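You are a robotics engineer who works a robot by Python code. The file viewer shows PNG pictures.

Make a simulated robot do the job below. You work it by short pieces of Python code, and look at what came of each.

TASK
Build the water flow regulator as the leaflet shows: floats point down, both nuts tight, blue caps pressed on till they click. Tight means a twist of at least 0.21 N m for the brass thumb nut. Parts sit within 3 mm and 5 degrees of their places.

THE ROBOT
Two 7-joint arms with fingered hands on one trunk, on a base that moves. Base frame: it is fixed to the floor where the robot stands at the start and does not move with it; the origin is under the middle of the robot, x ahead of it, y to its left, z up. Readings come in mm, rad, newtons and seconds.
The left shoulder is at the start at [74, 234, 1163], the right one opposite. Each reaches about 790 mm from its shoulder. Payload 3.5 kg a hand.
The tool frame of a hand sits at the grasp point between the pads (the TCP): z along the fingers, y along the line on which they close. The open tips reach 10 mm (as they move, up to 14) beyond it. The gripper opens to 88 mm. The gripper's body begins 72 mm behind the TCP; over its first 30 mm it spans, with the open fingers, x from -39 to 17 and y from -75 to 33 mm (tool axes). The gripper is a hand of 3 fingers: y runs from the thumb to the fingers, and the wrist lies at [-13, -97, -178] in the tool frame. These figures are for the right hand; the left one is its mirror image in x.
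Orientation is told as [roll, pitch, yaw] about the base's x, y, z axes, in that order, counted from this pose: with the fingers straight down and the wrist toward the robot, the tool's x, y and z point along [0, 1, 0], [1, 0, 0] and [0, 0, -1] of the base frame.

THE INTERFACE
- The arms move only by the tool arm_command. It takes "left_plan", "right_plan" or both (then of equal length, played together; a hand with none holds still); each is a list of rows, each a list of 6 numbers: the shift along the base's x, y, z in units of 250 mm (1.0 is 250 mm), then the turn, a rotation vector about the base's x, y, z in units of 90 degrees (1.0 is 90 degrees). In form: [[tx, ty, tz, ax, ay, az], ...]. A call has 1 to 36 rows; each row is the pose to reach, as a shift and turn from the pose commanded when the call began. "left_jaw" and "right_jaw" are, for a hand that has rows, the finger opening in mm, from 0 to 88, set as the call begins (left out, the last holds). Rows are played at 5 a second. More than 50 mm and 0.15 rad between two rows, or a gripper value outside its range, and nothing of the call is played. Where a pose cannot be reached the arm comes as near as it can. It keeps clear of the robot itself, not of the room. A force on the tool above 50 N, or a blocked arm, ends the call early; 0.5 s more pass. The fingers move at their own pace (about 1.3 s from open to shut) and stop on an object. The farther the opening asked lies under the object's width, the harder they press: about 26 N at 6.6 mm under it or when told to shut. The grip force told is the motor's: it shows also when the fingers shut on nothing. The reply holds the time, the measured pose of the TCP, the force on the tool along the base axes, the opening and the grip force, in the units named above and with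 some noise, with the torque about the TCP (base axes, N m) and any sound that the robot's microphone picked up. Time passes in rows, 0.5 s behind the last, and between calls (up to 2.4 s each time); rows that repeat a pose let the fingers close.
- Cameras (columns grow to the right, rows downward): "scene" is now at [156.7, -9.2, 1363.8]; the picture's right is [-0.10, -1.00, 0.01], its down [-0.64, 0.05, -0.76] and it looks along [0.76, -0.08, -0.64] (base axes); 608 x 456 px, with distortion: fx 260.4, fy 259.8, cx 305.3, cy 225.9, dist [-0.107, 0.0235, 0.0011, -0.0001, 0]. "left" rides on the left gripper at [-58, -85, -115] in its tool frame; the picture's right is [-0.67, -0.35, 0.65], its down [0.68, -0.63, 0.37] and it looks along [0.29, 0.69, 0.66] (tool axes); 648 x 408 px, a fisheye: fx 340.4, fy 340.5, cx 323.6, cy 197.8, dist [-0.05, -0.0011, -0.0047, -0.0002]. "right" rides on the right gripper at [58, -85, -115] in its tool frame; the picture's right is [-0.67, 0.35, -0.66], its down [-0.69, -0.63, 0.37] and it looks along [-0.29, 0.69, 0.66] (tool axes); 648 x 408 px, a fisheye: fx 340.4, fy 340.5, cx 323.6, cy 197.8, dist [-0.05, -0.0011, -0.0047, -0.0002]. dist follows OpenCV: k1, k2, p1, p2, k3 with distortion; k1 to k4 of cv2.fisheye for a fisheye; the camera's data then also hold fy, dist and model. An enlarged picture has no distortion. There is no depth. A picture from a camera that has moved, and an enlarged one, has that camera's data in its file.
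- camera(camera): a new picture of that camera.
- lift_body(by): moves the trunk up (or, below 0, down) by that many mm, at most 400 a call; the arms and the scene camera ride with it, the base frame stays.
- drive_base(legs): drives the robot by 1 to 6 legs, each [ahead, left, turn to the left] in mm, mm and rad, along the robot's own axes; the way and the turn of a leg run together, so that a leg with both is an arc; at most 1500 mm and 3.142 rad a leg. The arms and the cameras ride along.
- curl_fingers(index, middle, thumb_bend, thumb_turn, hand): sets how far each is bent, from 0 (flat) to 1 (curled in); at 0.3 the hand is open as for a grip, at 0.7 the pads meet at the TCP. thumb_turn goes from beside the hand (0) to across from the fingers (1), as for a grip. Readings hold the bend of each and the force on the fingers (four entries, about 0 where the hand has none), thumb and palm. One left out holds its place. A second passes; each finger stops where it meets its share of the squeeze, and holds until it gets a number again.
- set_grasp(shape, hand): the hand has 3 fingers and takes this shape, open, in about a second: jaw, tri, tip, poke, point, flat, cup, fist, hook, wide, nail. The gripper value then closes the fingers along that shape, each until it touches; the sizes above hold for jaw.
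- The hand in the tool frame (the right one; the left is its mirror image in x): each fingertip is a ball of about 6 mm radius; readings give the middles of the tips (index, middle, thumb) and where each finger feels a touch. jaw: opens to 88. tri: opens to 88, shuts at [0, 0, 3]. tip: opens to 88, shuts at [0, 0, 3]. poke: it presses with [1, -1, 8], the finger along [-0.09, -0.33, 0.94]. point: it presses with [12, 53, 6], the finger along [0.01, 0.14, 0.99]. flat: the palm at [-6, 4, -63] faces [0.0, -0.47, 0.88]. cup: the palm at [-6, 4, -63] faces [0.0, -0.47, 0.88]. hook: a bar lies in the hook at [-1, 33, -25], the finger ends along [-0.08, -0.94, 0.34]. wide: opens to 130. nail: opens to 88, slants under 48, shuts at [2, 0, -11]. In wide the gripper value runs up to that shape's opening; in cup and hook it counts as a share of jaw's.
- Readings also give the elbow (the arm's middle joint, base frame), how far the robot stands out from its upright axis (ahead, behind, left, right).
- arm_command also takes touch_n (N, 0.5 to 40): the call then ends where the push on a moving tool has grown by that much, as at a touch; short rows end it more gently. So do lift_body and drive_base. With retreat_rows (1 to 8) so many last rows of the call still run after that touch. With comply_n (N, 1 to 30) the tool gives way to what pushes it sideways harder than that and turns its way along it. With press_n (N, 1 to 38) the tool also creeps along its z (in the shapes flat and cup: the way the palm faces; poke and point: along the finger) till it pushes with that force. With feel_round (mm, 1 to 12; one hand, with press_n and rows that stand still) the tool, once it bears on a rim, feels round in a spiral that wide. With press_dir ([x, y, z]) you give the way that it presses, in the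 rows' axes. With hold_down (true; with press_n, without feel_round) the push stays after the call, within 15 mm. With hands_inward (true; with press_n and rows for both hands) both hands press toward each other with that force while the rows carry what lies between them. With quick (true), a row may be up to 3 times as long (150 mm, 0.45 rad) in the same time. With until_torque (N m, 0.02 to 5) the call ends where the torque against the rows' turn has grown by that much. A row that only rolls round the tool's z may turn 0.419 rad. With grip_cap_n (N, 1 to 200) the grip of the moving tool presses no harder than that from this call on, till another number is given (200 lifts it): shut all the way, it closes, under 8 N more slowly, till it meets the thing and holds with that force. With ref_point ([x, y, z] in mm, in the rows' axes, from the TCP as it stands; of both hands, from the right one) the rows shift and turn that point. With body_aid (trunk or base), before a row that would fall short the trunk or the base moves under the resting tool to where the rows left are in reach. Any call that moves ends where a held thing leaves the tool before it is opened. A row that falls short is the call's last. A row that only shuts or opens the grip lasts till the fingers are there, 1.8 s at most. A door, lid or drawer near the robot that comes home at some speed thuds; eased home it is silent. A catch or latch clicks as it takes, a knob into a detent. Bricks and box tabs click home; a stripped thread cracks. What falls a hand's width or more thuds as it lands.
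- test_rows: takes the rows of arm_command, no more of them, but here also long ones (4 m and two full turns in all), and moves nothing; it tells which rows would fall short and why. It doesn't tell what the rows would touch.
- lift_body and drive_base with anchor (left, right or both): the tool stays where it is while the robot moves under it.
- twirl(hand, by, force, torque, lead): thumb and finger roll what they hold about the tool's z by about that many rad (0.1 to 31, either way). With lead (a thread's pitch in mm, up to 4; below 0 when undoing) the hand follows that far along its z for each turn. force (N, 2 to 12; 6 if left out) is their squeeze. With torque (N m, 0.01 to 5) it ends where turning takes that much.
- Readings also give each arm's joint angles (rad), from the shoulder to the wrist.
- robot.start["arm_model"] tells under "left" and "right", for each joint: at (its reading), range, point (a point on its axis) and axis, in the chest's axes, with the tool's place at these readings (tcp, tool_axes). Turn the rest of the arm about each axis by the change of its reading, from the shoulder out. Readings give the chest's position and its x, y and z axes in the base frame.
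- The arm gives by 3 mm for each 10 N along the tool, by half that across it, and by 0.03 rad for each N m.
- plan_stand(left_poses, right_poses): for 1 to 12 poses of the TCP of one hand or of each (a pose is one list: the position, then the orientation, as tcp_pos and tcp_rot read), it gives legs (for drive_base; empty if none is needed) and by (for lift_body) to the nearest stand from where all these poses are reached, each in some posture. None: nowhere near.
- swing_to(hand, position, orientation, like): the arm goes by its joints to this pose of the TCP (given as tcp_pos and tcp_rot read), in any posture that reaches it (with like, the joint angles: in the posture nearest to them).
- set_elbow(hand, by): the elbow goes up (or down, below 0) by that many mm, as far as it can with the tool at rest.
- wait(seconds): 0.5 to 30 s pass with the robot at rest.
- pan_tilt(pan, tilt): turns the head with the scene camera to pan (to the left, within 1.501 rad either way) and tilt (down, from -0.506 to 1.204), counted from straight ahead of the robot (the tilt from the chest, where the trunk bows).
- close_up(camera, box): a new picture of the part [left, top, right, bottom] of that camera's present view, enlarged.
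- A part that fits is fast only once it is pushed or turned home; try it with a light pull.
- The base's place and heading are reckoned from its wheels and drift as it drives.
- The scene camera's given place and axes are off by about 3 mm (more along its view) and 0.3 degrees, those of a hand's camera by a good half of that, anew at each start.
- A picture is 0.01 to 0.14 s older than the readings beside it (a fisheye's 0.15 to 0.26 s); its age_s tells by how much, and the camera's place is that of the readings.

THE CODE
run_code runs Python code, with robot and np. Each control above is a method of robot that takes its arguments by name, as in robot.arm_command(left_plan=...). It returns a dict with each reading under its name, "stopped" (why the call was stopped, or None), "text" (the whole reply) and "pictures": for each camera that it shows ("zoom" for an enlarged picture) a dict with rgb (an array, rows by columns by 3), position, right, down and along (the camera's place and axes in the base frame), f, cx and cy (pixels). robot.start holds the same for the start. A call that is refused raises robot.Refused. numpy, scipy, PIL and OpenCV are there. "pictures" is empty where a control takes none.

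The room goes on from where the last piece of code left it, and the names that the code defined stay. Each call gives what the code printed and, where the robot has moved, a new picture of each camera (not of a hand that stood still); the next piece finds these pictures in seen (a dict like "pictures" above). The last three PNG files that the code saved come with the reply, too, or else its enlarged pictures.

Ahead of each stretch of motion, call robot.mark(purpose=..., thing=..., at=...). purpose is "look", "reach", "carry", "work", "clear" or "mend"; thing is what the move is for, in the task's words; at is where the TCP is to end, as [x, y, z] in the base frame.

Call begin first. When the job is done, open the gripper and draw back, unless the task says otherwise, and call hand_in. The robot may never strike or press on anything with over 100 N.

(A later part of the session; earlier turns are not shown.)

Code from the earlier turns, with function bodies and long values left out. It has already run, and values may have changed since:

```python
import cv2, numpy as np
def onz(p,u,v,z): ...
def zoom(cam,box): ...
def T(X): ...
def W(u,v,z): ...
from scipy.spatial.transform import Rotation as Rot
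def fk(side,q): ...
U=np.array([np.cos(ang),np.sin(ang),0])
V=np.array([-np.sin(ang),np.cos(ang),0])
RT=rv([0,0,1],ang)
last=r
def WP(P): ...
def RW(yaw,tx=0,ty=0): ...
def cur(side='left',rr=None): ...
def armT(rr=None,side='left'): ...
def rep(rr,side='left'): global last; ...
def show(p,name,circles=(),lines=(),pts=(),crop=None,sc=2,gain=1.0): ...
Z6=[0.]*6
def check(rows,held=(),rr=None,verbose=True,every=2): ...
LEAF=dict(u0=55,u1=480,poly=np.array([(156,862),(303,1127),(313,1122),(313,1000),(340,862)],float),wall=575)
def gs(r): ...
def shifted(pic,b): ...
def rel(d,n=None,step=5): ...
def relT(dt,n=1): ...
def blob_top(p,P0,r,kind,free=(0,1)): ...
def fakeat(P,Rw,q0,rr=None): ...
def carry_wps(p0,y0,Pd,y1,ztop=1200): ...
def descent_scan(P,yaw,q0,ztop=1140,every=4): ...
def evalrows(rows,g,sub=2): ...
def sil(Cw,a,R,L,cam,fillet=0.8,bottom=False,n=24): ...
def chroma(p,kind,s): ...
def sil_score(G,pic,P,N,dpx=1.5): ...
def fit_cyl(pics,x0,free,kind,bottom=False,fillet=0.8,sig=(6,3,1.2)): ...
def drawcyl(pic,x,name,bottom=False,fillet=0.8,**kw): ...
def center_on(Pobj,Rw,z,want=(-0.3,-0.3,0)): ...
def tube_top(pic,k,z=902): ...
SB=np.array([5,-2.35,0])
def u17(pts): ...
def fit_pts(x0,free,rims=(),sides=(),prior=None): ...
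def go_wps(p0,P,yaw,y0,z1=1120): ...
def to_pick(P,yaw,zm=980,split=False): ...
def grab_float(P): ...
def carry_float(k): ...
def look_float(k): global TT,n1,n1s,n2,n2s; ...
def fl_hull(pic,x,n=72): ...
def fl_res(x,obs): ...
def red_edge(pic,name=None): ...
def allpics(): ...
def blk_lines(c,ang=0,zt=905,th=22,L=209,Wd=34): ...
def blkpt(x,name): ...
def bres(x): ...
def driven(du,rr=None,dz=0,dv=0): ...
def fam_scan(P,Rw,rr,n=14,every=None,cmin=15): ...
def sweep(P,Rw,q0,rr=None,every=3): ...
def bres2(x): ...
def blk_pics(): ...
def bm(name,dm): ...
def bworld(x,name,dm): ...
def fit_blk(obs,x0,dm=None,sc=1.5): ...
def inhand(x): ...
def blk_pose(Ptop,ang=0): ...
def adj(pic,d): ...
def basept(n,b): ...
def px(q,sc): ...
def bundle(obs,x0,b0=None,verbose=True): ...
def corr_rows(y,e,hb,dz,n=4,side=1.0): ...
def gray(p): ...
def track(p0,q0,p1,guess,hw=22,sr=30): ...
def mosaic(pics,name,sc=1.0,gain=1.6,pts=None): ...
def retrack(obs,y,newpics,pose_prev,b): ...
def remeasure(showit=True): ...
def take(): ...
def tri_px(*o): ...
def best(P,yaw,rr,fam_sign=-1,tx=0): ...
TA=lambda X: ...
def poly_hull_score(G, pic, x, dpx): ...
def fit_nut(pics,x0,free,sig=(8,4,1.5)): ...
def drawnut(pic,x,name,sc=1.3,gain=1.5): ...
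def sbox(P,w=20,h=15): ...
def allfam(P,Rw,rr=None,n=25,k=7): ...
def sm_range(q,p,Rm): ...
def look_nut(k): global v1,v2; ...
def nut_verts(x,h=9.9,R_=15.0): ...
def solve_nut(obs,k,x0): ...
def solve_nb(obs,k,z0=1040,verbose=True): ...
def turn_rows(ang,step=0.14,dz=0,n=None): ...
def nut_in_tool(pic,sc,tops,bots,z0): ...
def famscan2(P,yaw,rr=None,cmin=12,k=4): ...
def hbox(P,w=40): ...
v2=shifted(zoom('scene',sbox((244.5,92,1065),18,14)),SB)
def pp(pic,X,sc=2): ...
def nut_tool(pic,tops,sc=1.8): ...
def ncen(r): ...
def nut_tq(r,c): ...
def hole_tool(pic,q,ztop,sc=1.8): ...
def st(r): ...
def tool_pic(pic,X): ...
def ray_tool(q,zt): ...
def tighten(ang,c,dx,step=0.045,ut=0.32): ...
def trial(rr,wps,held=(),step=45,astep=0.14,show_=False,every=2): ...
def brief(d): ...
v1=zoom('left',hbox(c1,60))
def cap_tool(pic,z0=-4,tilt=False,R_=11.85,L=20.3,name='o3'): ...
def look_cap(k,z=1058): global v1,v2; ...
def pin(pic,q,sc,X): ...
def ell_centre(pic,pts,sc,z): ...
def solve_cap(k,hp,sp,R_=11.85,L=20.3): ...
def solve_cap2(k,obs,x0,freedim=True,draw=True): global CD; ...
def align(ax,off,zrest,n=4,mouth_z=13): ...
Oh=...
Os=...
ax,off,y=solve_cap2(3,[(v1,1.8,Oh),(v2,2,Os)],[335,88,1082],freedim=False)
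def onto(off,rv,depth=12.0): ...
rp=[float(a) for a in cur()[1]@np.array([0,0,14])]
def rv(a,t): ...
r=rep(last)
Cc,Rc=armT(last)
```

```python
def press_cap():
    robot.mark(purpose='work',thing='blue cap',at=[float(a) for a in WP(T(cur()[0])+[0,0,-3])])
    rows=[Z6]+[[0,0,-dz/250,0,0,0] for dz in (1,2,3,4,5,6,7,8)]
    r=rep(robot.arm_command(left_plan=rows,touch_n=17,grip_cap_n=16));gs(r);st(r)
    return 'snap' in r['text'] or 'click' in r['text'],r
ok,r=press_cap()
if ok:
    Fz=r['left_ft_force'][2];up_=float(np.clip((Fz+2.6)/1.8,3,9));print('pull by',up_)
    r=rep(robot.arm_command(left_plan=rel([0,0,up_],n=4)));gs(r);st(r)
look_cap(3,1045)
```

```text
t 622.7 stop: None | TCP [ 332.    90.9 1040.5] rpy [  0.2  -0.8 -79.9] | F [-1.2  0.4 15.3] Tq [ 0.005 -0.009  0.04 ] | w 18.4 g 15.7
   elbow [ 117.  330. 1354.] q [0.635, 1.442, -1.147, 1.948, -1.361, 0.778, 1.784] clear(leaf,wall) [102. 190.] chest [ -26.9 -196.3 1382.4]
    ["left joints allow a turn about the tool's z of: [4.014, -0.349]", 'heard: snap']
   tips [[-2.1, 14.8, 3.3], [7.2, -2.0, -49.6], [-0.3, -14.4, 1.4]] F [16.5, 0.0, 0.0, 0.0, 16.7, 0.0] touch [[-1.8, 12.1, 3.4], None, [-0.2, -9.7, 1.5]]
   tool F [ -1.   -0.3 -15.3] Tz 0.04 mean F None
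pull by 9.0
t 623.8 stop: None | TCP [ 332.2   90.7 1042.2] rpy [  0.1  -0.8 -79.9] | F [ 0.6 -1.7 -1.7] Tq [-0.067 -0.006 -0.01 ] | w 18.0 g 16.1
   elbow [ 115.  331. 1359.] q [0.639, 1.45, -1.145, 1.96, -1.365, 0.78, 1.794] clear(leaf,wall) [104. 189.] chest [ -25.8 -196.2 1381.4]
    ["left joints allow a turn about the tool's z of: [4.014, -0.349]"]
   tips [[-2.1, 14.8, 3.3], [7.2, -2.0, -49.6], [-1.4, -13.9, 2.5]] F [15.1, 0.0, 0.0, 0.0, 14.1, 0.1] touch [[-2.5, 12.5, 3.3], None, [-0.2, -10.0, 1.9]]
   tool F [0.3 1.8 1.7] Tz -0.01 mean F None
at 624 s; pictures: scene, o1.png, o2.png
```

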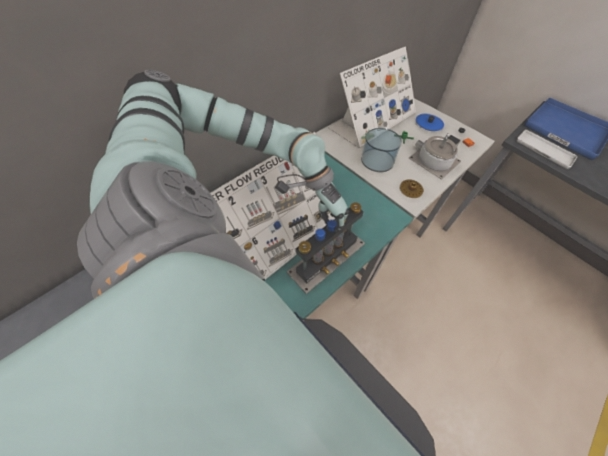

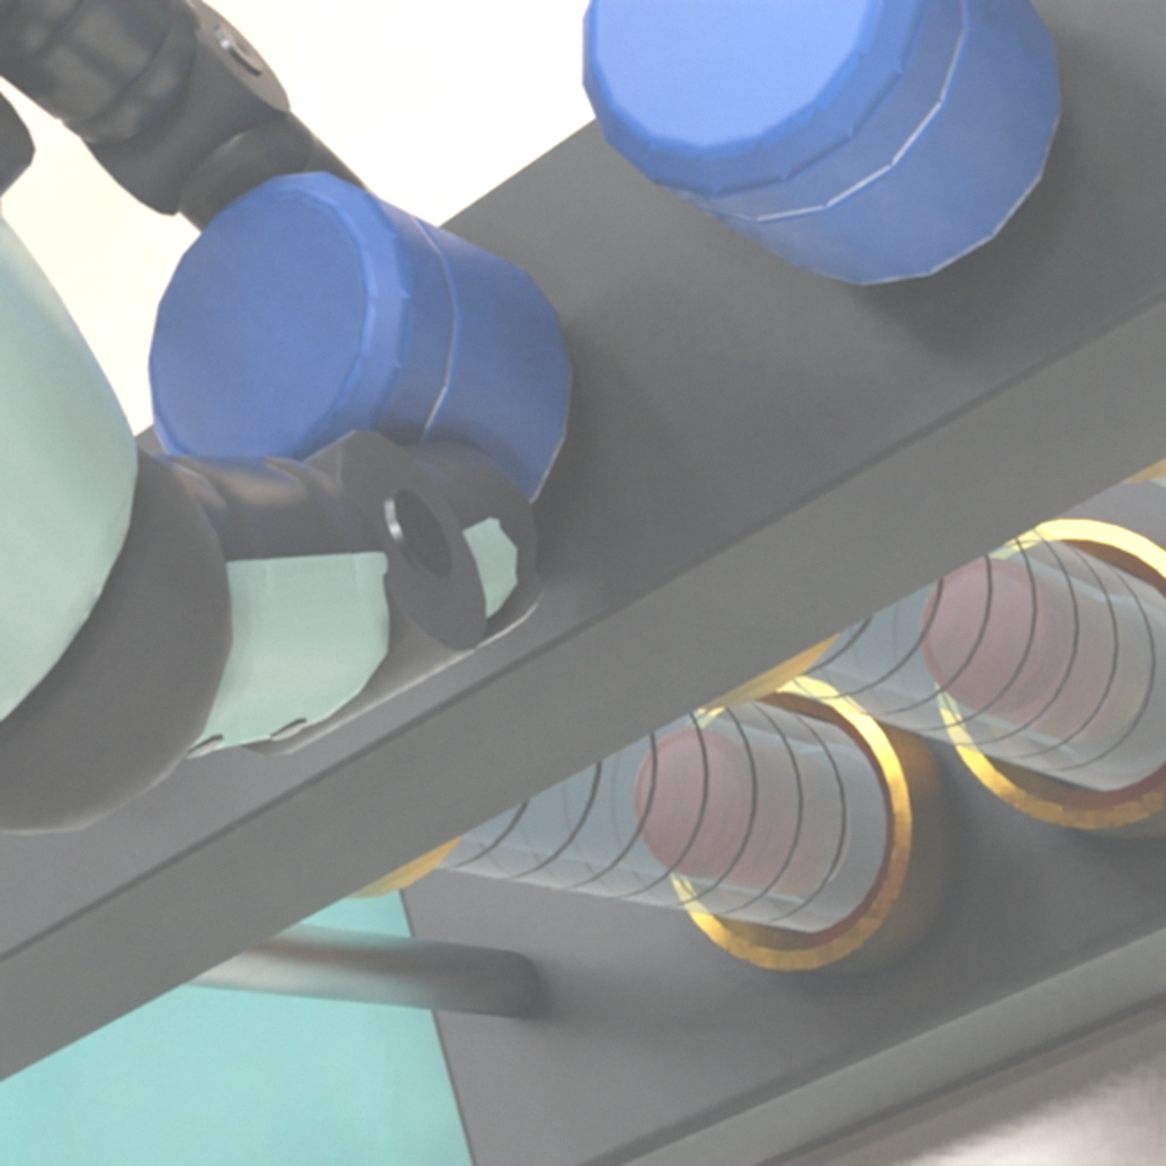

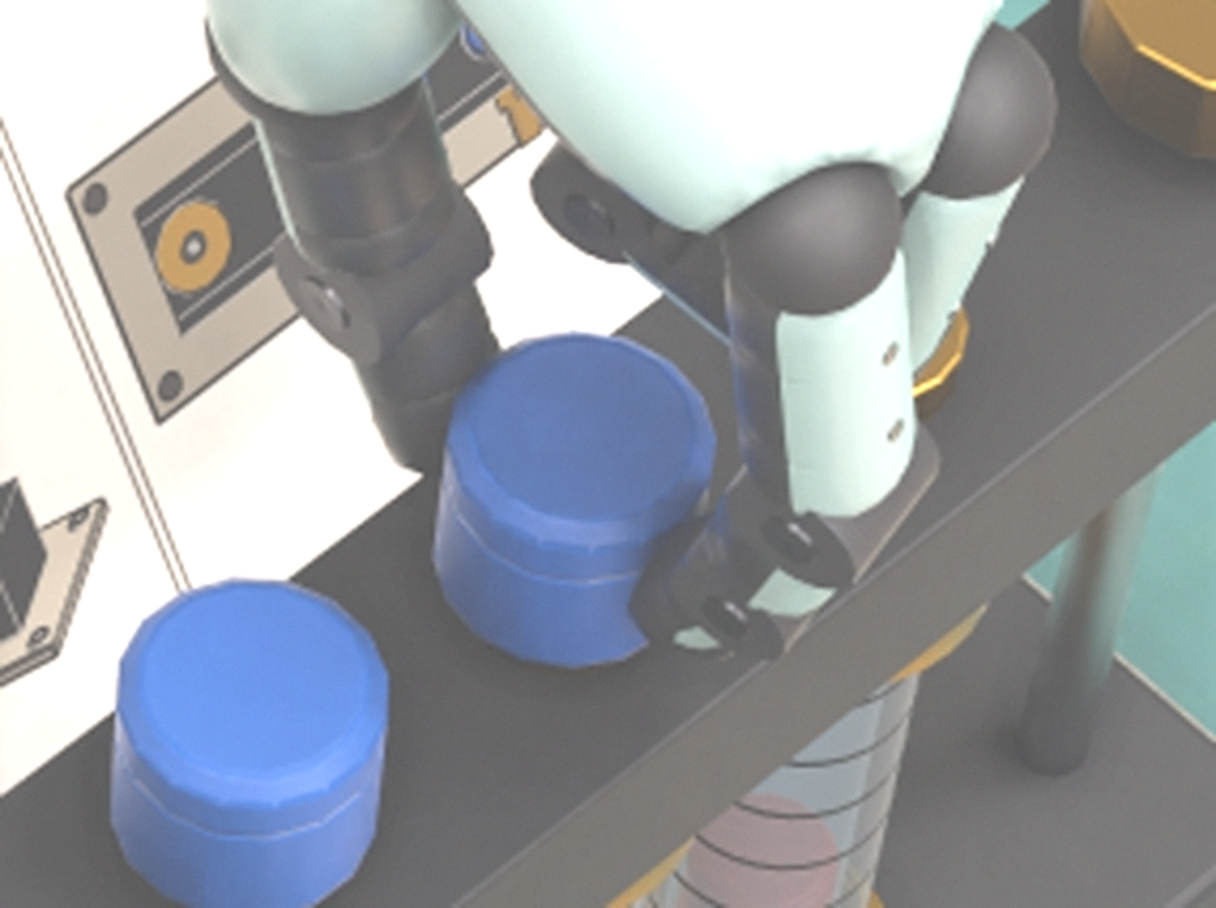

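```python
print(LEAF)
p0=T(cur()[0])
lift=trial(last,[(p0+[0,1,32],None),((p0[0]-5,105,1102),RW(-75))]);print(brief(lift))
```

```text
{'u0': 55, 'u1': 480, 'poly': array([[ 156.,  862.],
       [ 303., 1127.],
       [ 313., 1122.],
       [ 313., 1000.],
       [ 340.,  862.]]), 'wall': 575}
{'n': 2, 'leaf': 126, 'wall': 181, 'lim': np.float64(0.43), 'err': 3, 'q': array([ 0.68,  1.62, -1.08,  2.08, -1.31,  0.8 ,  1.9 ]), 'elb': array([  91.,  338., 1404.]), 'dq': np.float64(0.1)}
at 624 s; pictures: none, as the robot has not moved
```

```python
c3=(540,414,888)
for du in (180,205,235,265,300):
  g=driven(du,lift['after'])
  for ya in (-35,-22,-10,0):
    wps=[((560,235,1110),RW(-55)),((568,340,1108),RW((ya-55)/2)),((550,405,1055),RW(ya)),((540,414,980),RW(ya)),((540,414,882),RW(ya))]
    d=trial(g,wps);print(du,ya,brief(d))
```

```text
180 -35 {'n': 13, 'leaf': 40, 'wall': 53, 'lim': np.float64(0.39), 'err': 34, 'q': array([ 0.46,  1.07, -1.03,  0.42, -0.78,  1.17,  0.98]), 'elb': array([ 313.,  288., 1248.]), 'dq': np.float64(0.28)}
180 -22 {'n': 13, 'leaf': 17, 'wall': 71, 'lim': np.float64(0.44), 'err': 3, 'q': array([ 0.4 ,  1.03, -0.99,  0.47, -0.68,  0.92,  1.18]), 'elb': array([ 301.,  285., 1233.]), 'dq': np.float64(0.24)}
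180 -10 {'n': 14, 'leaf': 25, 'wall': 90, 'lim': np.float64(0.49), 'err': 4, 'q': array([ 0.3 ,  1.13, -0.94,  0.75, -0.64,  0.6 ,  1.52]), 'elb': array([ 272.,  303., 1247.]), 'dq': np.float64(0.2)}
180 0 {'n': 16, 'leaf': 16, 'wall': 107, 'lim': np.float64(0.48), 'err': 4, 'q': array([ 0.24,  1.16, -0.89,  0.89, -0.75,  0.39,  1.88]), 'elb': array([ 258.,  310., 1252.]), 'dq': np.float64(0.18)}
205 -35 {'n': 13, 'leaf': 17, 'wall': 53, 'lim': np.float64(0.26), 'err': 8, 'q': array([ 0.44,  1.  , -1.08,  0.3 , -0.7 ,  1.22,  0.85]), 'elb': array([ 337.,  277., 1228.]), 'dq': np.float64(0.28)}
205 -22 {'n': 13, 'leaf': 32, 'wall': 71, 'lim': np.float64(0.47), 'err': 4, 'q': array([ 0.31,  1.14, -1.03,  0.66, -0.53,  0.82,  1.17]), 'elb': array([ 299.,  304., 1248.]), 'dq': np.float64(0.21)}
205 -10 {'n': 14, 'leaf': 33, 'wall': 90, 'lim': np.float64(0.47), 'err': 4, 'q': array([ 0.23,  1.2 , -0.98,  0.86, -0.47,  0.53,  1.45]), 'elb': array([ 279.,  315., 1260.]), 'dq': np.float64(0.18)}
205 0 {'n': 15, 'leaf': 15, 'wall': 107, 'lim': np.float64(0.47), 'err': 4, 'q': array([ 0.17,  1.22, -0.92,  0.99, -0.58,  0.33,  1.79]), 'elb': array([ 266.,  319., 1264.]), 'dq': np.float64(0.17)}
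235 -35 {'n': 13, 'leaf': 35, 'wall': 53, 'lim': np.float64(0.44), 'err': 3, 'q': array([ 0.34,  1.13, -1.14,  0.55, -0.51,  1.07,  0.86]), 'elb': array([ 332.,  301., 1246.]), 'dq': np.float64(0.22)}
235 -22 {'n': 13, 'leaf': 45, 'wall': 71, 'lim': np.float64(0.45), 'err': 4, 'q': array([ 0.26,  1.23, -1.13,  0.81, -0.31,  0.74,  1.08]), 'elb': array([ 309.,  317., 1266.]), 'dq': np.float64(0.19)}
235 -10 {'n': 14, 'leaf': 33, 'wall': 90, 'lim': np.float64(0.45), 'err': 4, 'q': array([ 0.2 ,  1.28, -1.09,  0.97, -0.16,  0.48,  1.25]), 'elb': array([ 294.,  325., 1278.]), 'dq': np.float64(0.17)}
235 0 {'n': 15, 'leaf': 15, 'wall': 107, 'lim': np.float64(0.45), 'err': 4, 'q': array([ 0.13,  1.3 , -1.  ,  1.08, -0.17,  0.28,  1.48]), 'elb': array([ 282.,  328., 1281.]), 'dq': np.float64(0.2)}
265 -35 {'n': 13, 'leaf': 50, 'wall': 53, 'lim': np.float64(0.42), 'err': 4, 'q': array([ 0.29,  1.23, -1.26,  0.72, -0.3 ,  0.99,  0.79]), 'elb': array([ 342.,  316., 1266.]), 'dq': np.float64(0.23)}
265 -22 {'n': 13, 'leaf': 53, 'wall': 71, 'lim': np.float64(0.42), 'err': 4, 'q': array([ 0.24,  1.31, -1.27,  0.91, -0.04,  0.71,  0.91]), 'elb': array([ 328.,  327., 1284.]), 'dq': np.float64(0.23)}
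265 -10 {'n': 14, 'leaf': 33, 'wall': 90, 'lim': np.float64(0.43), 'err': 4, 'q': array([ 0.22,  1.36, -1.28,  1.06,  0.25,  0.48,  0.93]), 'elb': array([ 320.,  332., 1297.]), 'dq': np.float64(0.23)}
265 0 {'n': 15, 'leaf': 15, 'wall': 107, 'lim': np.float64(0.43), 'err': 4, 'q': array([ 0.21,  1.39, -1.29,  1.16,  0.61,  0.31,  0.81]), 'elb': array([ 316.,  335., 1305.]), 'dq': np.float64(0.37)}
300 -35 {'n': 13, 'leaf': 52, 'wall': 53, 'lim': np.float64(0.35), 'err': 4, 'q': array([ 0.28,  1.31, -1.44,  0.84, -0.03,  0.95,  0.63]), 'elb': array([ 366.,  326., 1285.]), 'dq': np.float64(0.3)}
300 -22 {'n': 13, 'leaf': 51, 'wall': 71, 'lim': np.float64(0.36), 'err': 4, 'q': array([ 0.28,  1.37, -1.49,  1.  ,  0.29,  0.73,  0.66]), 'elb': array([ 359.,  333., 1302.]), 'dq': np.float64(0.3)}
300 -10 {'n': 14, 'leaf': 33, 'wall': 90, 'lim': np.float64(0.37), 'err': 4, 'q': array([ 0.31,  1.42, -1.57,  1.14,  0.67,  0.57,  0.57]), 'elb': array([ 359.,  336., 1316.]), 'dq': np.float64(0.3)}
300 0 {'n': 16, 'leaf': 15, 'wall': 107, 'lim': np.float64(0.38), 'err': 3, 'q': array([ 0.43,  1.44, -1.77,  1.23,  1.14,  0.52,  0.35]), 'elb': array([ 371.,  336., 1327.]), 'dq': np.float64(0.35)}
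at 624 s; pictures: none, as the robot has not moved
```

```python
sc_=shifted(robot.camera(camera='scene')['pictures']['scene'],SB)
for nm,q,z in [('leaflet2 bottom left',(360,144),862),('leaflet2 bottom right',(414,113),862),('leaflet2 top left',(340,70),1127),('jug base',(379,163),862),('jug rim',(382,141),985),('table2 near corner',(418,215),862),('table2 far right',(494,138),862),('bench right corner',(413,217),862),('grey table corner',(503,145),800),('grey table leg',(446,229),0),('table2 leg',(418,235),0)]:
    print(nm,T(onz(sc_,q[0],q[1],z)).round(0))
print('right tcp',T(np.array(last['right_tcp_pos'])).round(0),'right elbow',T(np.array(last['right_elbow'])).round(0))
lift=trial(last,[(p0+[0,1,32],None),((300,130,1106),RW(-70))],show_=True,every=1);print(brief(lift))
g=driven(265,lift['after']);ya=-26
d=trial(g,[((570,240,1110),RW(-52)),((568,340,1106),RW(-36)),((550,402,1050),RW(ya)),((540,414,980),RW(ya)),((540,414,882),RW(ya))],show_=True,every=2);print(brief(d))
```

```text
leaflet2 bottom left [814. 391. 862.]
leaflet2 bottom right [1209.  383.  862.]
leaflet2 top left [ 805.  540. 1127.]
jug base [785. 260. 862.]
jug rim [758. 260. 985.]
table2 near corner [687.   0. 862.]
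table2 far right [1357.   22.  862.]
bench right corner [666.   7. 862.]
grey table corner [1454.  -20.  800.]
grey table leg [1514.  -47.    0.]
table2 leg [1304.   65.   -0.]
right tcp [ 419. -413. 1388.] right elbow [ 188. -674. 1503.]
0 [ 330.   89. 1061.] elb [ 112.  332. 1368.] [ 0.66  1.48 -1.13  1.99 -1.35  0.8   1.81] leaf,wall,rod,held [114. 187.  42. -12.] lim 0.52
1 [ 325.   96. 1090.] elb [  99.  336. 1391.] [ 0.67  1.57 -1.1   2.05 -1.31  0.82  1.83] leaf,wall,rod,held [131. 183.  68.  19.] lim 0.46
2 [ 307.  117. 1105.] elb [  72.  340. 1420.] [ 0.61  1.7  -1.07  2.13 -1.23  0.73  1.87] leaf,wall,rod,held [125. 179.  82.  40.] lim 0.38
3 [ 298.  128. 1108.] elb [  59.  340. 1434.] [ 0.58  1.76 -1.07  2.16 -1.18  0.68  1.87] leaf,wall,rod,held [119. 179.  85.  48.] lim 0.36
rows 4 worst leaf,wall,rod/held,limit [114.16 178.99 -11.57   0.36]
{'n': 4, 'leaf': 114, 'wall': 179, 'lim': np.float64(0.36), 'err': 3, 'q': array([ 0.58,  1.76, -1.07,  2.16, -1.18,  0.68,  1.87]), 'elb': array([  59.,  340., 1434.]), 'dq': np.float64(0.13)}
0 [ 565.  150. 1110.] elb [ 316.  339. 1444.] [ 0.55  1.81 -1.07  2.13 -1.08  0.66  1.81] leaf,wall,rod,held [121. 180. 170. 130.] lim 0.39
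2 [ 568.  235. 1112.] elb [ 295.  334. 1471.] [ 0.46  1.92 -1.1   1.96 -0.71  0.62  1.55] leaf,wall,rod,held [ 71. 185. 213.  82.] lim 0.55
4 [ 567.  320. 1110.] elb [ 289.  333. 1476.] [ 0.42  1.95 -1.17  1.76 -0.42  0.65  1.37] leaf,wall,rod,held [ 60. 141. 272.  67.] lim 0.61
6 [ 553.  390. 1071.] elb [ 296.  339. 1450.] [ 0.35  1.87 -1.25  1.53 -0.18  0.65  1.2 ] leaf,wall,rod,held [ 80.  86. 280.  86.] lim 0.7
8 [538. 412. 991.] elb [ 308.  346. 1384.] [ 0.26  1.65 -1.26  1.29 -0.07  0.69  1.01] leaf,wall,rod,held [ 64.  66. 277.  91.] lim 0.92
10 [538. 412. 906.] elb [ 326.  333. 1302.] [ 0.25  1.37 -1.27  0.97 -0.1   0.75  0.9 ] leaf,wall,rod,held [ 65.  65. 253.  78.] lim 0.94
11 [538. 412. 884.] elb [ 332.  324. 1279.] [ 0.26  1.29 -1.27  0.86 -0.11  0.79  0.88] leaf,wall,rod,held [ 54.  65. 241.  75.] lim 0.82
rows 12 worst leaf,wall,rod/held,limit [53.9  65.19 66.99  0.39]
{'n': 12, 'leaf': 54, 'wall': 65, 'lim': np.float64(0.39), 'err': 3, 'q': array([ 0.26,  1.29, -1.27,  0.86, -0.11,  0.79,  0.88]), 'elb': array([ 332.,  324., 1279.]), 'dq': np.float64(0.19)}
at 624 s; pictures: none, as the robot has not moved
```

```python
def leg(du,dv=0):
    h=last['robot x, y, heading'][2] if 'robot x, y, heading' in last else -0.537
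    d=U*du+V*dv;return [float(d[0]*np.cos(h)+d[1]*np.sin(h)),float(-d[0]*np.sin(h)+d[1]*np.cos(h)),0.0]
print(leg(265))
robot.mark(purpose='clear',thing='blue cap',at=[float(a) for a in WP((300,130,1106))])
r=rep(robot.arm_command(left_plan=[Z6,[0,0,6/250,0,0,0]]+lift['rows'],left_jaw=42,grip_cap_n=200))
v3=shifted(zoom('scene',sbox((334.5,88,1020),45,34)),SB);show(v3,'o2',sc=2,gain=1.3)
robot.mark(purpose='reach',thing='blue cap',at=[float(a) for a in WP((540,414,883))])
r=rep(robot.drive_base(legs=[leg(265)]))
```

```text
[264.9892675724442, -2.3849678026303707, 0.0]
t 626.5 stop: None | TCP [ 300.6  130.6 1105.9] rpy [  0.5  -0.3 -69.9] | F [ 0.2 -0.5 -0.4] Tq [0.009 0.005 0.01 ] | w 41.5 g 0.1
   elbow [  59.  341. 1435.] q [0.562, 1.768, -1.058, 2.154, -1.162, 0.675, 1.85] clear(leaf,wall) [117. 178.] chest [ -27.3 -195.  1381.3]
    ["left joints allow a turn about the tool's z of: [4.014, -0.175]"]
t 629.0 stop: None | TCP [ 569.4  134.4 1106.6] rpy [ -0.1  -0.2 -69.8] | F [-0.1 -0.3  0.9] Tq [ 0.024 -0.02  -0.02 ] | w 41.5 g 0.1
   elbow [ 325.  343. 1436.] q [0.564, 1.766, -1.058, 2.152, -1.162, 0.682, 1.848] clear(leaf,wall) [126. 175.] chest [ 245.7 -192.6 1382.6]
at 629 s; pictures: scene, right, left, o2.png
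```

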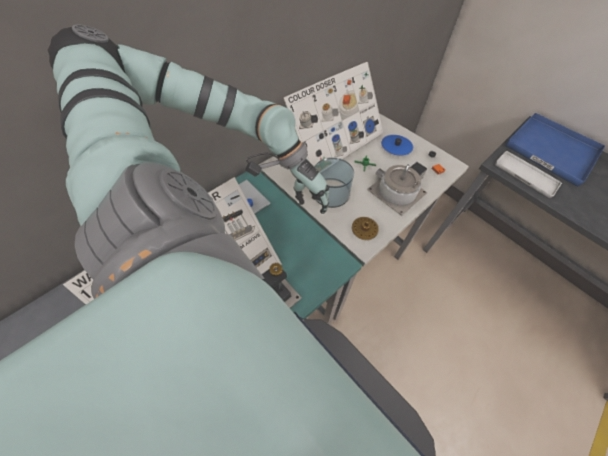

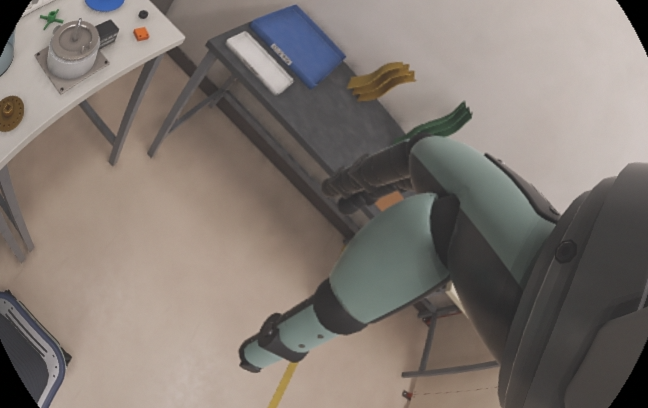

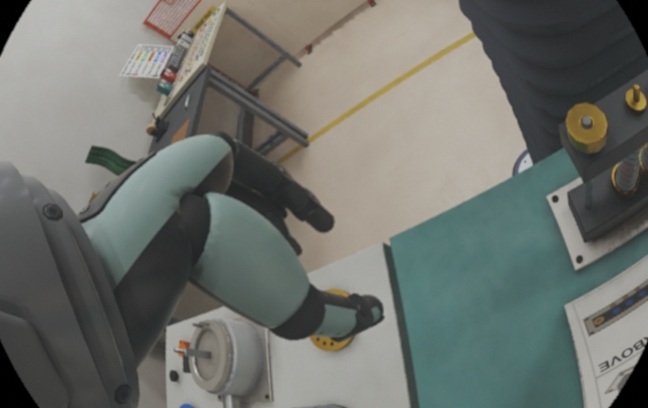

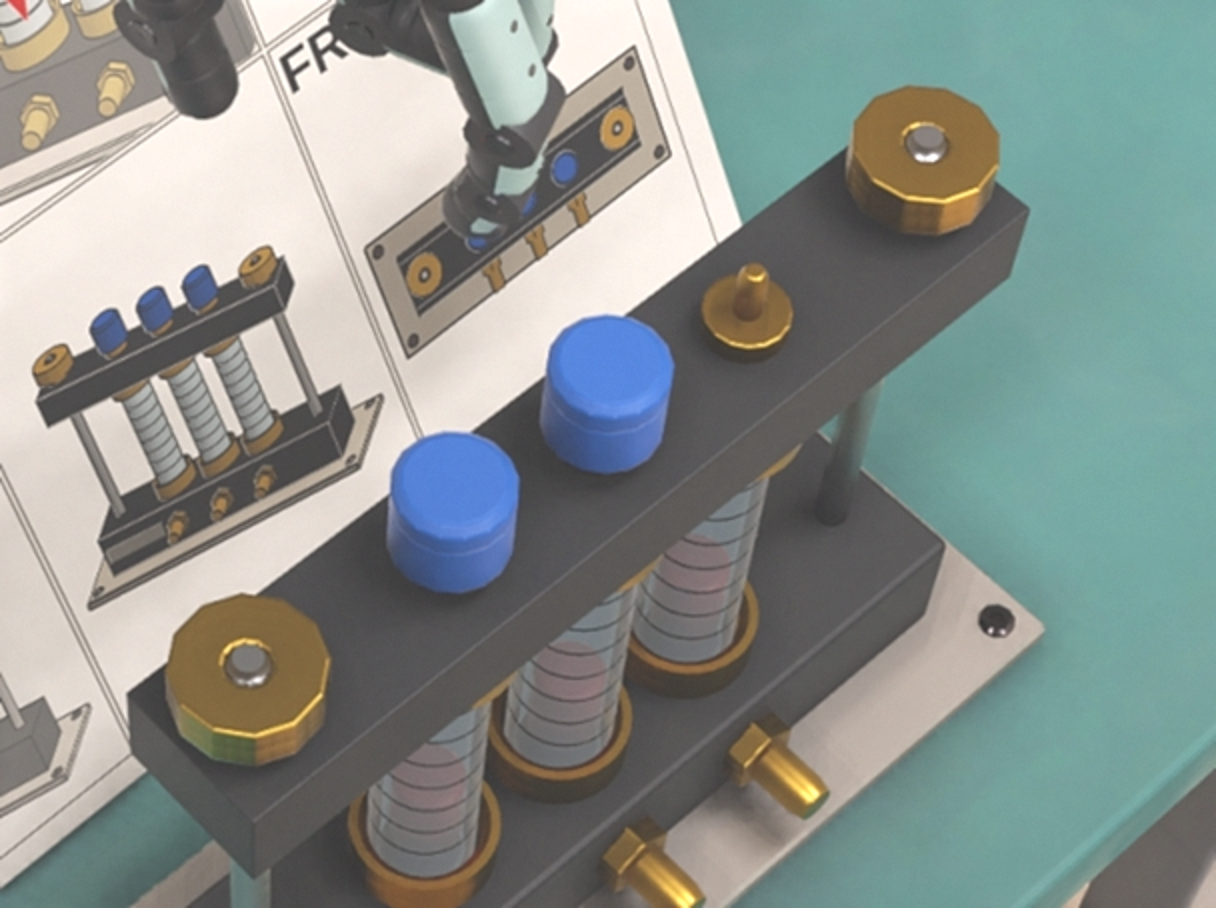

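```python
v3=shifted(zoom('scene',sbox(c3,24,18)),SB)
xs,s=fit_cyl([v3],[*c3,11.7,20.6,0,0],[0,1],'blue',bottom=True,fillet=1.5,sig=(25,14,7,3));print(xs.round(1),s)
drawcyl(v3,xs,'o2',bottom=True,fillet=1.5,sc=1.5)
ya=-26
d=trial(last,[((571,240,1110),RW(-52)),((569,340,1106),RW(-36)),((552,402,1050),RW(ya)),((542,415,985),RW(ya)),((542,415,935),RW(ya))],show_=True,every=3);print(brief(d))
r=rep(robot.arm_command(left_plan=d['rows']))
pB=zoom('left',hbox(c3,55))
xb_,s=fit_cyl([pB],[xs[0],xs[1],888,11.6,20.6,0,0],[0,1,2],'blue',bottom=True,fillet=1.5,sig=(25,12,7,3,1.2));print(xb_.round(2),round(s,3),'tool',tool_pic(pB,W(*xb_[:3])).round(1))
drawcyl(pB,xb_,'o3',bottom=True,fillet=1.5,sc=1.3)
```

```text
[535.6 418.1 888.   11.7  20.6   0.    0. ] 0.32319487269015623
0 [ 568.  155. 1110.] elb [ 319.  343. 1445.] [ 0.53  1.81 -1.05  2.12 -1.07  0.66  1.79] leaf,wall,rod,held [118. 176. 175. 129.] lim 0.39
3 [ 569.  278. 1112.] elb [ 294.  336. 1478.] [ 0.42  1.96 -1.13  1.88 -0.53  0.62  1.43] leaf,wall,rod,held [ 57. 174. 242.  70.] lim 0.61
6 [ 556.  389. 1074.] elb [ 299.  342. 1454.] [ 0.35  1.88 -1.25  1.56 -0.17  0.64  1.2 ] leaf,wall,rod,held [ 82.  86. 281.  87.] lim 0.68
9 [540. 415. 958.] elb [ 318.  348. 1355.] [ 0.25  1.55 -1.27  1.19 -0.06  0.7   0.95] leaf,wall,rod,held [ 67.  62. 273.  89.] lim 1.02
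10 [540. 415. 937.] elb [ 322.  345. 1335.] [ 0.25  1.48 -1.27  1.12 -0.07  0.71  0.93] leaf,wall,rod,held [ 68.  62. 267.  86.] lim 1.08
rows 11 worst leaf,wall,rod/held,limit [57.47 62.28 68.15  0.39]
{'n': 11, 'leaf': 57, 'wall': 62, 'lim': np.float64(0.39), 'err': 3, 'q': array([ 0.25,  1.48, -1.27,  1.12, -0.07,  0.71,  0.93]), 'elb': array([ 322.,  345., 1335.]), 'dq': np.float64(0.19)}
t 632.1 stop: None | TCP [537.8 414.4 936.8] rpy [  0.2   0.1 -26. ] | F [-0.4  0.3  0.2] Tq [-0.017 -0.01  -0.03 ] | w 41.5 g 0.1
   elbow [ 318.  344. 1338.] q [0.223, 1.487, -1.227, 1.131, -0.105, 0.702, 0.962] clear(leaf,wall) [67. 63.] chest [ 240.9 -192.4 1382.9]
    ["left joints allow a turn about the tool's z of: [0.873, -3.665]"]
[539.58 416.09 888.26  11.6   20.6    0.     0.  ] 0.255 tool [ 3.4 -2.4 50.3]
at 632 s; pictures: scene, left, o2.png, o3.png
```

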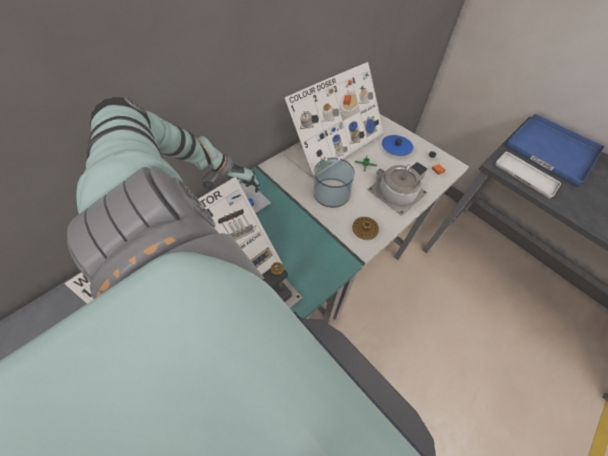

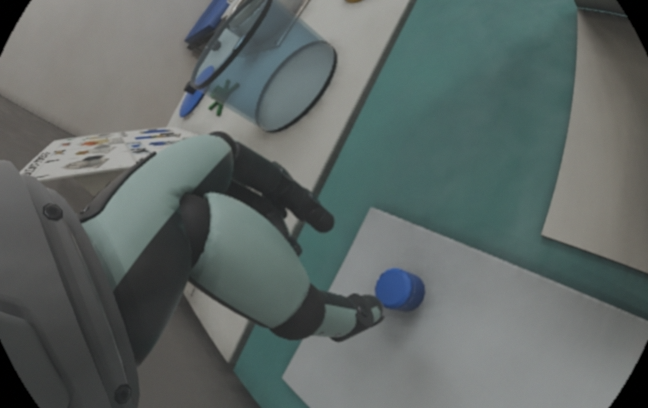

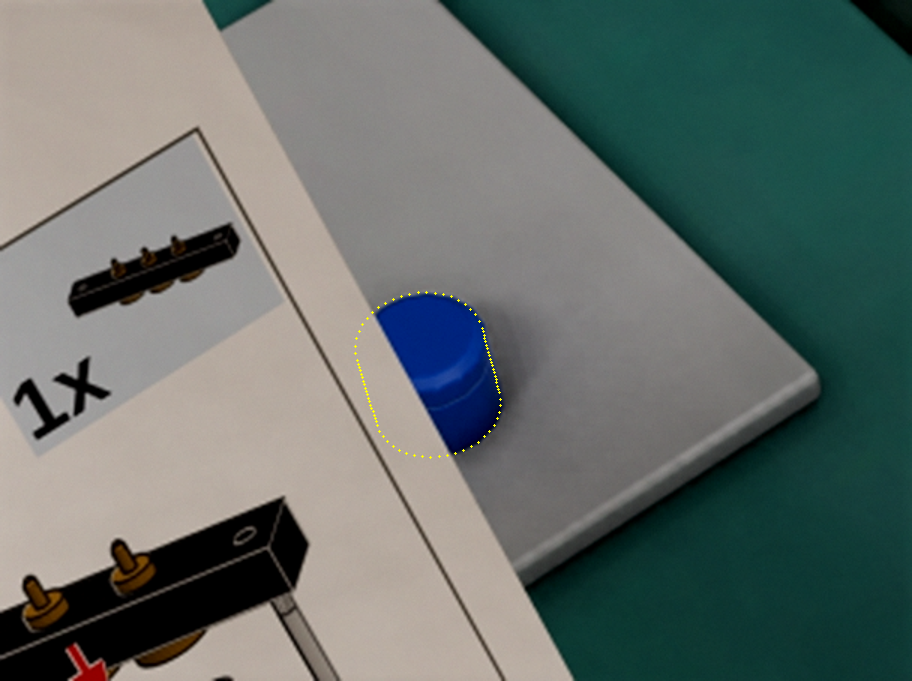

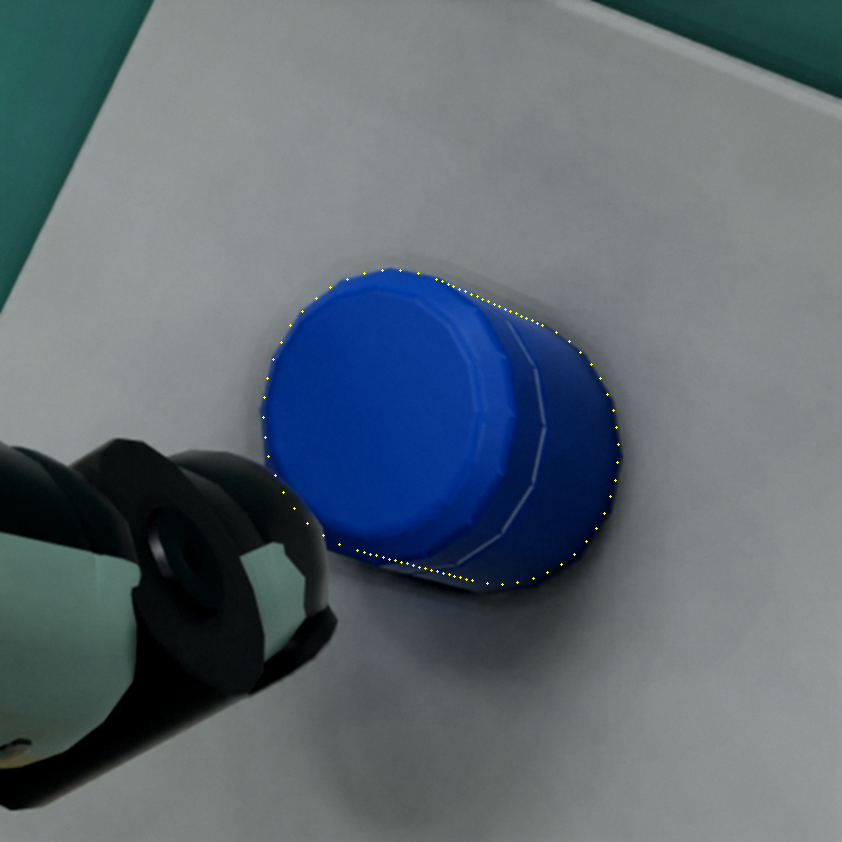

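```python
dt=np.array([3.0,-2.6,54.2])
robot.mark(purpose='reach',thing='blue cap',at=[float(a) for a in cur()[0]+cur()[1]@dt])
rows=[relT(dt*[g_,g_,f],1)[0] for g_,f in ((0.5,0.18),(1,0.48),(1,0.75),(1,0.92),(1,1))]
qs=check(rows,verbose=False)
r=rep(robot.arm_command(left_plan=rows,left_jaw=35))
pC=zoom('left',[290,200,450,360]);xq=cap_tool(pC,R_=11.6,L=20.6)
```

```text
rows 5 worst leaf,wall,rod/held,limit [57.98 58.95 77.62  0.81]
t 633.4 stop: None | TCP [538.8 418.7 883.6] rpy [  0.1   0.1 -26. ] | F [0.9 0.2 0.1] Tq [-0.007 -0.027  0.02 ] | w 33.8 g 0.0
   elbow [ 333.  324. 1276.] q [0.243, 1.276, -1.241, 0.84, -0.157, 0.812, 0.89] clear(leaf,wall) [57. 59.] chest [ 241.1 -192.4 1382.9]
    ["left joints allow a turn about the tool's z of: [0.349, -3.491]"]
cap [540.149 415.854 885.652  11.6    20.6     0.      0.   ] 0.268 in tool [-1.2 -0.1 -1.7]
at 633 s; pictures: scene, left, o3.png
```

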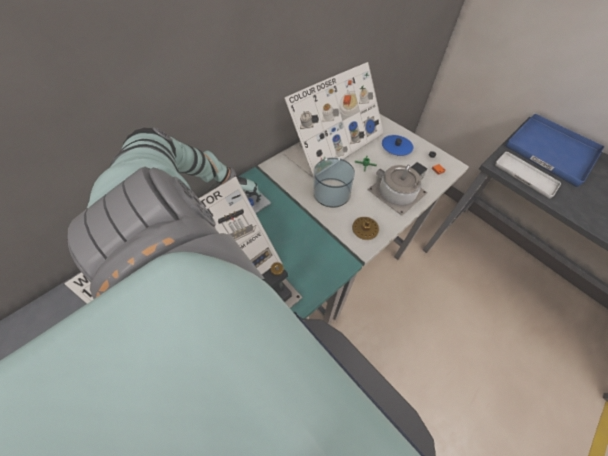

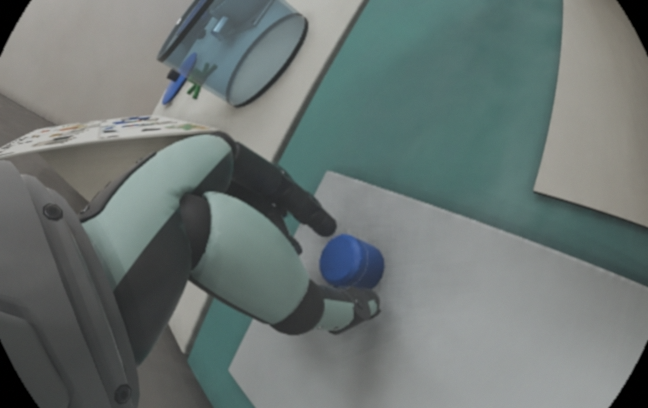

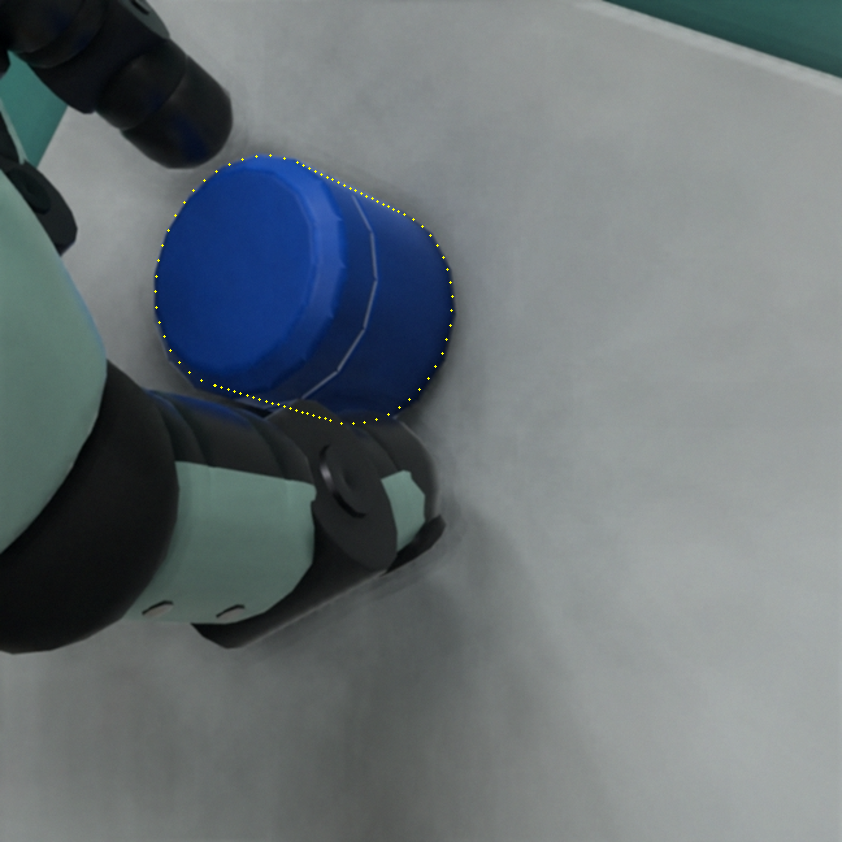

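```python
x=relT([-1.7,-1.0,2.0],1)
r=rep(robot.arm_command(left_plan=x*7,left_jaw=0,grip_cap_n=9));gs(r);st(r)
pC=zoom('left',[290,200,450,360]);show(pC,'o1',sc=1.5,gain=1.3)
p0=T(cur()[0])
for ue in (572,):
  back=trial(last,[(p0+[0,0,50],None),((550,405,1045),RW(-26)),((569,340,1106),RW(-38)),((572,230,1110),RW(-58)),((ue,110,1095),RW(-80))],held=[((0,0,8),16)],show_=True,every=3,step=42);print(brief(back))
for du in (-130,-160,-198,-240,-265):
    g=driven(du,back['after']);d=trial(g,[((374,92,1085),RW(-80)),((373.5,90,1042),RW(-80))]);print(du,brief(d))
```

```text
t 635.0 stop: None | TCP [536.9 417.8 880.9] rpy [  0.2   0.1 -26. ] | F [ 0.9 -0.5  0.2] Tq [ 0.036 -0.002  0.   ] | w 15.5 g 8.8
   elbow [ 333.  322. 1277.] q [0.236, 1.276, -1.237, 0.846, -0.152, 0.803, 0.887] clear(leaf,wall) [57. 60.] chest [ 241.  -192.5 1382.9]
    ["left joints allow a turn about the tool's z of: [0.349, -3.491]"]
   tips [[0.1, 14.5, 3.5], [8.6, -2.8, -45.3], [0.1, -16.1, 2.6]] F [9.2, 0.1, 0.1, 0.0, 9.3, 0.0] touch [[0.0, 11.2, 3.8], None, [-1.1, -11.8, 3.2]]
   tool F [-0.1  1.  -0.2] Tz 0.0 mean F [-0.   0.2 -0.1]
0 [534. 417. 904.] elb [ 323.  336. 1300.] [ 0.23  1.36 -1.23  0.96 -0.14  0.76  0.92] leaf,wall,rod,held [ 70.  60. 254.  80.] lim 0.92
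3 [ 544.  409. 1026.] elb [ 302.  349. 1413.] [ 0.27  1.74 -1.23  1.39 -0.13  0.67  1.1 ] leaf,wall,rod,held [ 68.  68. 281.  95.] lim 0.82
6 [ 567.  334. 1109.] elb [ 291.  338. 1472.] [ 0.4   1.94 -1.16  1.71 -0.43  0.7   1.34] leaf,wall,rod,held [ 66. 126. 281.  69.] lim 0.63
9 [ 570.  211. 1112.] elb [ 304.  341. 1458.] [ 0.49  1.86 -1.06  1.98 -0.86  0.71  1.56] leaf,wall,rod,held [ 87. 178. 198.  95.] lim 0.53
12 [ 570.  110. 1098.] elb [ 349.  343. 1406.] [ 0.64  1.64 -1.08  2.11 -1.28  0.83  1.78] leaf,wall,rod,held [126. 176. 159. 131.] lim 0.41
rows 13 worst leaf,wall,rod/held,limit [58.87 59.92 68.53  0.41]
{'n': 13, 'leaf': 59, 'wall': 60, 'lim': np.float64(0.41), 'err': 4, 'q': array([ 0.64,  1.64, -1.08,  2.11, -1.28,  0.83,  1.78]), 'elb': array([ 349.,  343., 1406.]), 'dq': np.float64(0.18)}
-130 {'n': 4, 'leaf': 106, 'wall': 172, 'lim': np.float64(0.21), 'err': 4, 'q': array([ 0.48,  1.64, -1.19,  2.26, -1.45,  0.56,  1.94]), 'elb': array([ 202.,  347., 1396.]), 'dq': np.float64(0.13)}
-160 {'n': 2, 'leaf': 106, 'wall': 174, 'lim': np.float64(0.26), 'err': 4, 'q': array([ 0.54,  1.58, -1.17,  2.18, -1.44,  0.64,  1.91]), 'elb': array([ 187.,  344., 1382.]), 'dq': np.float64(0.1)}
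-198 {'n': 2, 'leaf': 106, 'wall': 178, 'lim': np.float64(0.4), 'err': 4, 'q': array([ 0.61,  1.5 , -1.16,  2.06, -1.42,  0.73,  1.87]), 'elb': array([ 170.,  338., 1367.]), 'dq': np.float64(0.07)}
-240 {'n': 4, 'leaf': 106, 'wall': 178, 'lim': np.float64(0.44), 'err': 4, 'q': array([ 0.68,  1.4 , -1.15,  1.91, -1.41,  0.83,  1.81]), 'elb': array([ 152.,  329., 1351.]), 'dq': np.float64(0.1)}
-265 {'n': 4, 'leaf': 106, 'wall': 179, 'lim': np.float64(0.46), 'err': 4, 'q': array([ 0.72,  1.34, -1.14,  1.81, -1.4 ,  0.89,  1.78]), 'elb': array([ 143.,  321., 1342.]), 'dq': np.float64(0.12)}
at 635 s; pictures: scene, left, o1.png
```

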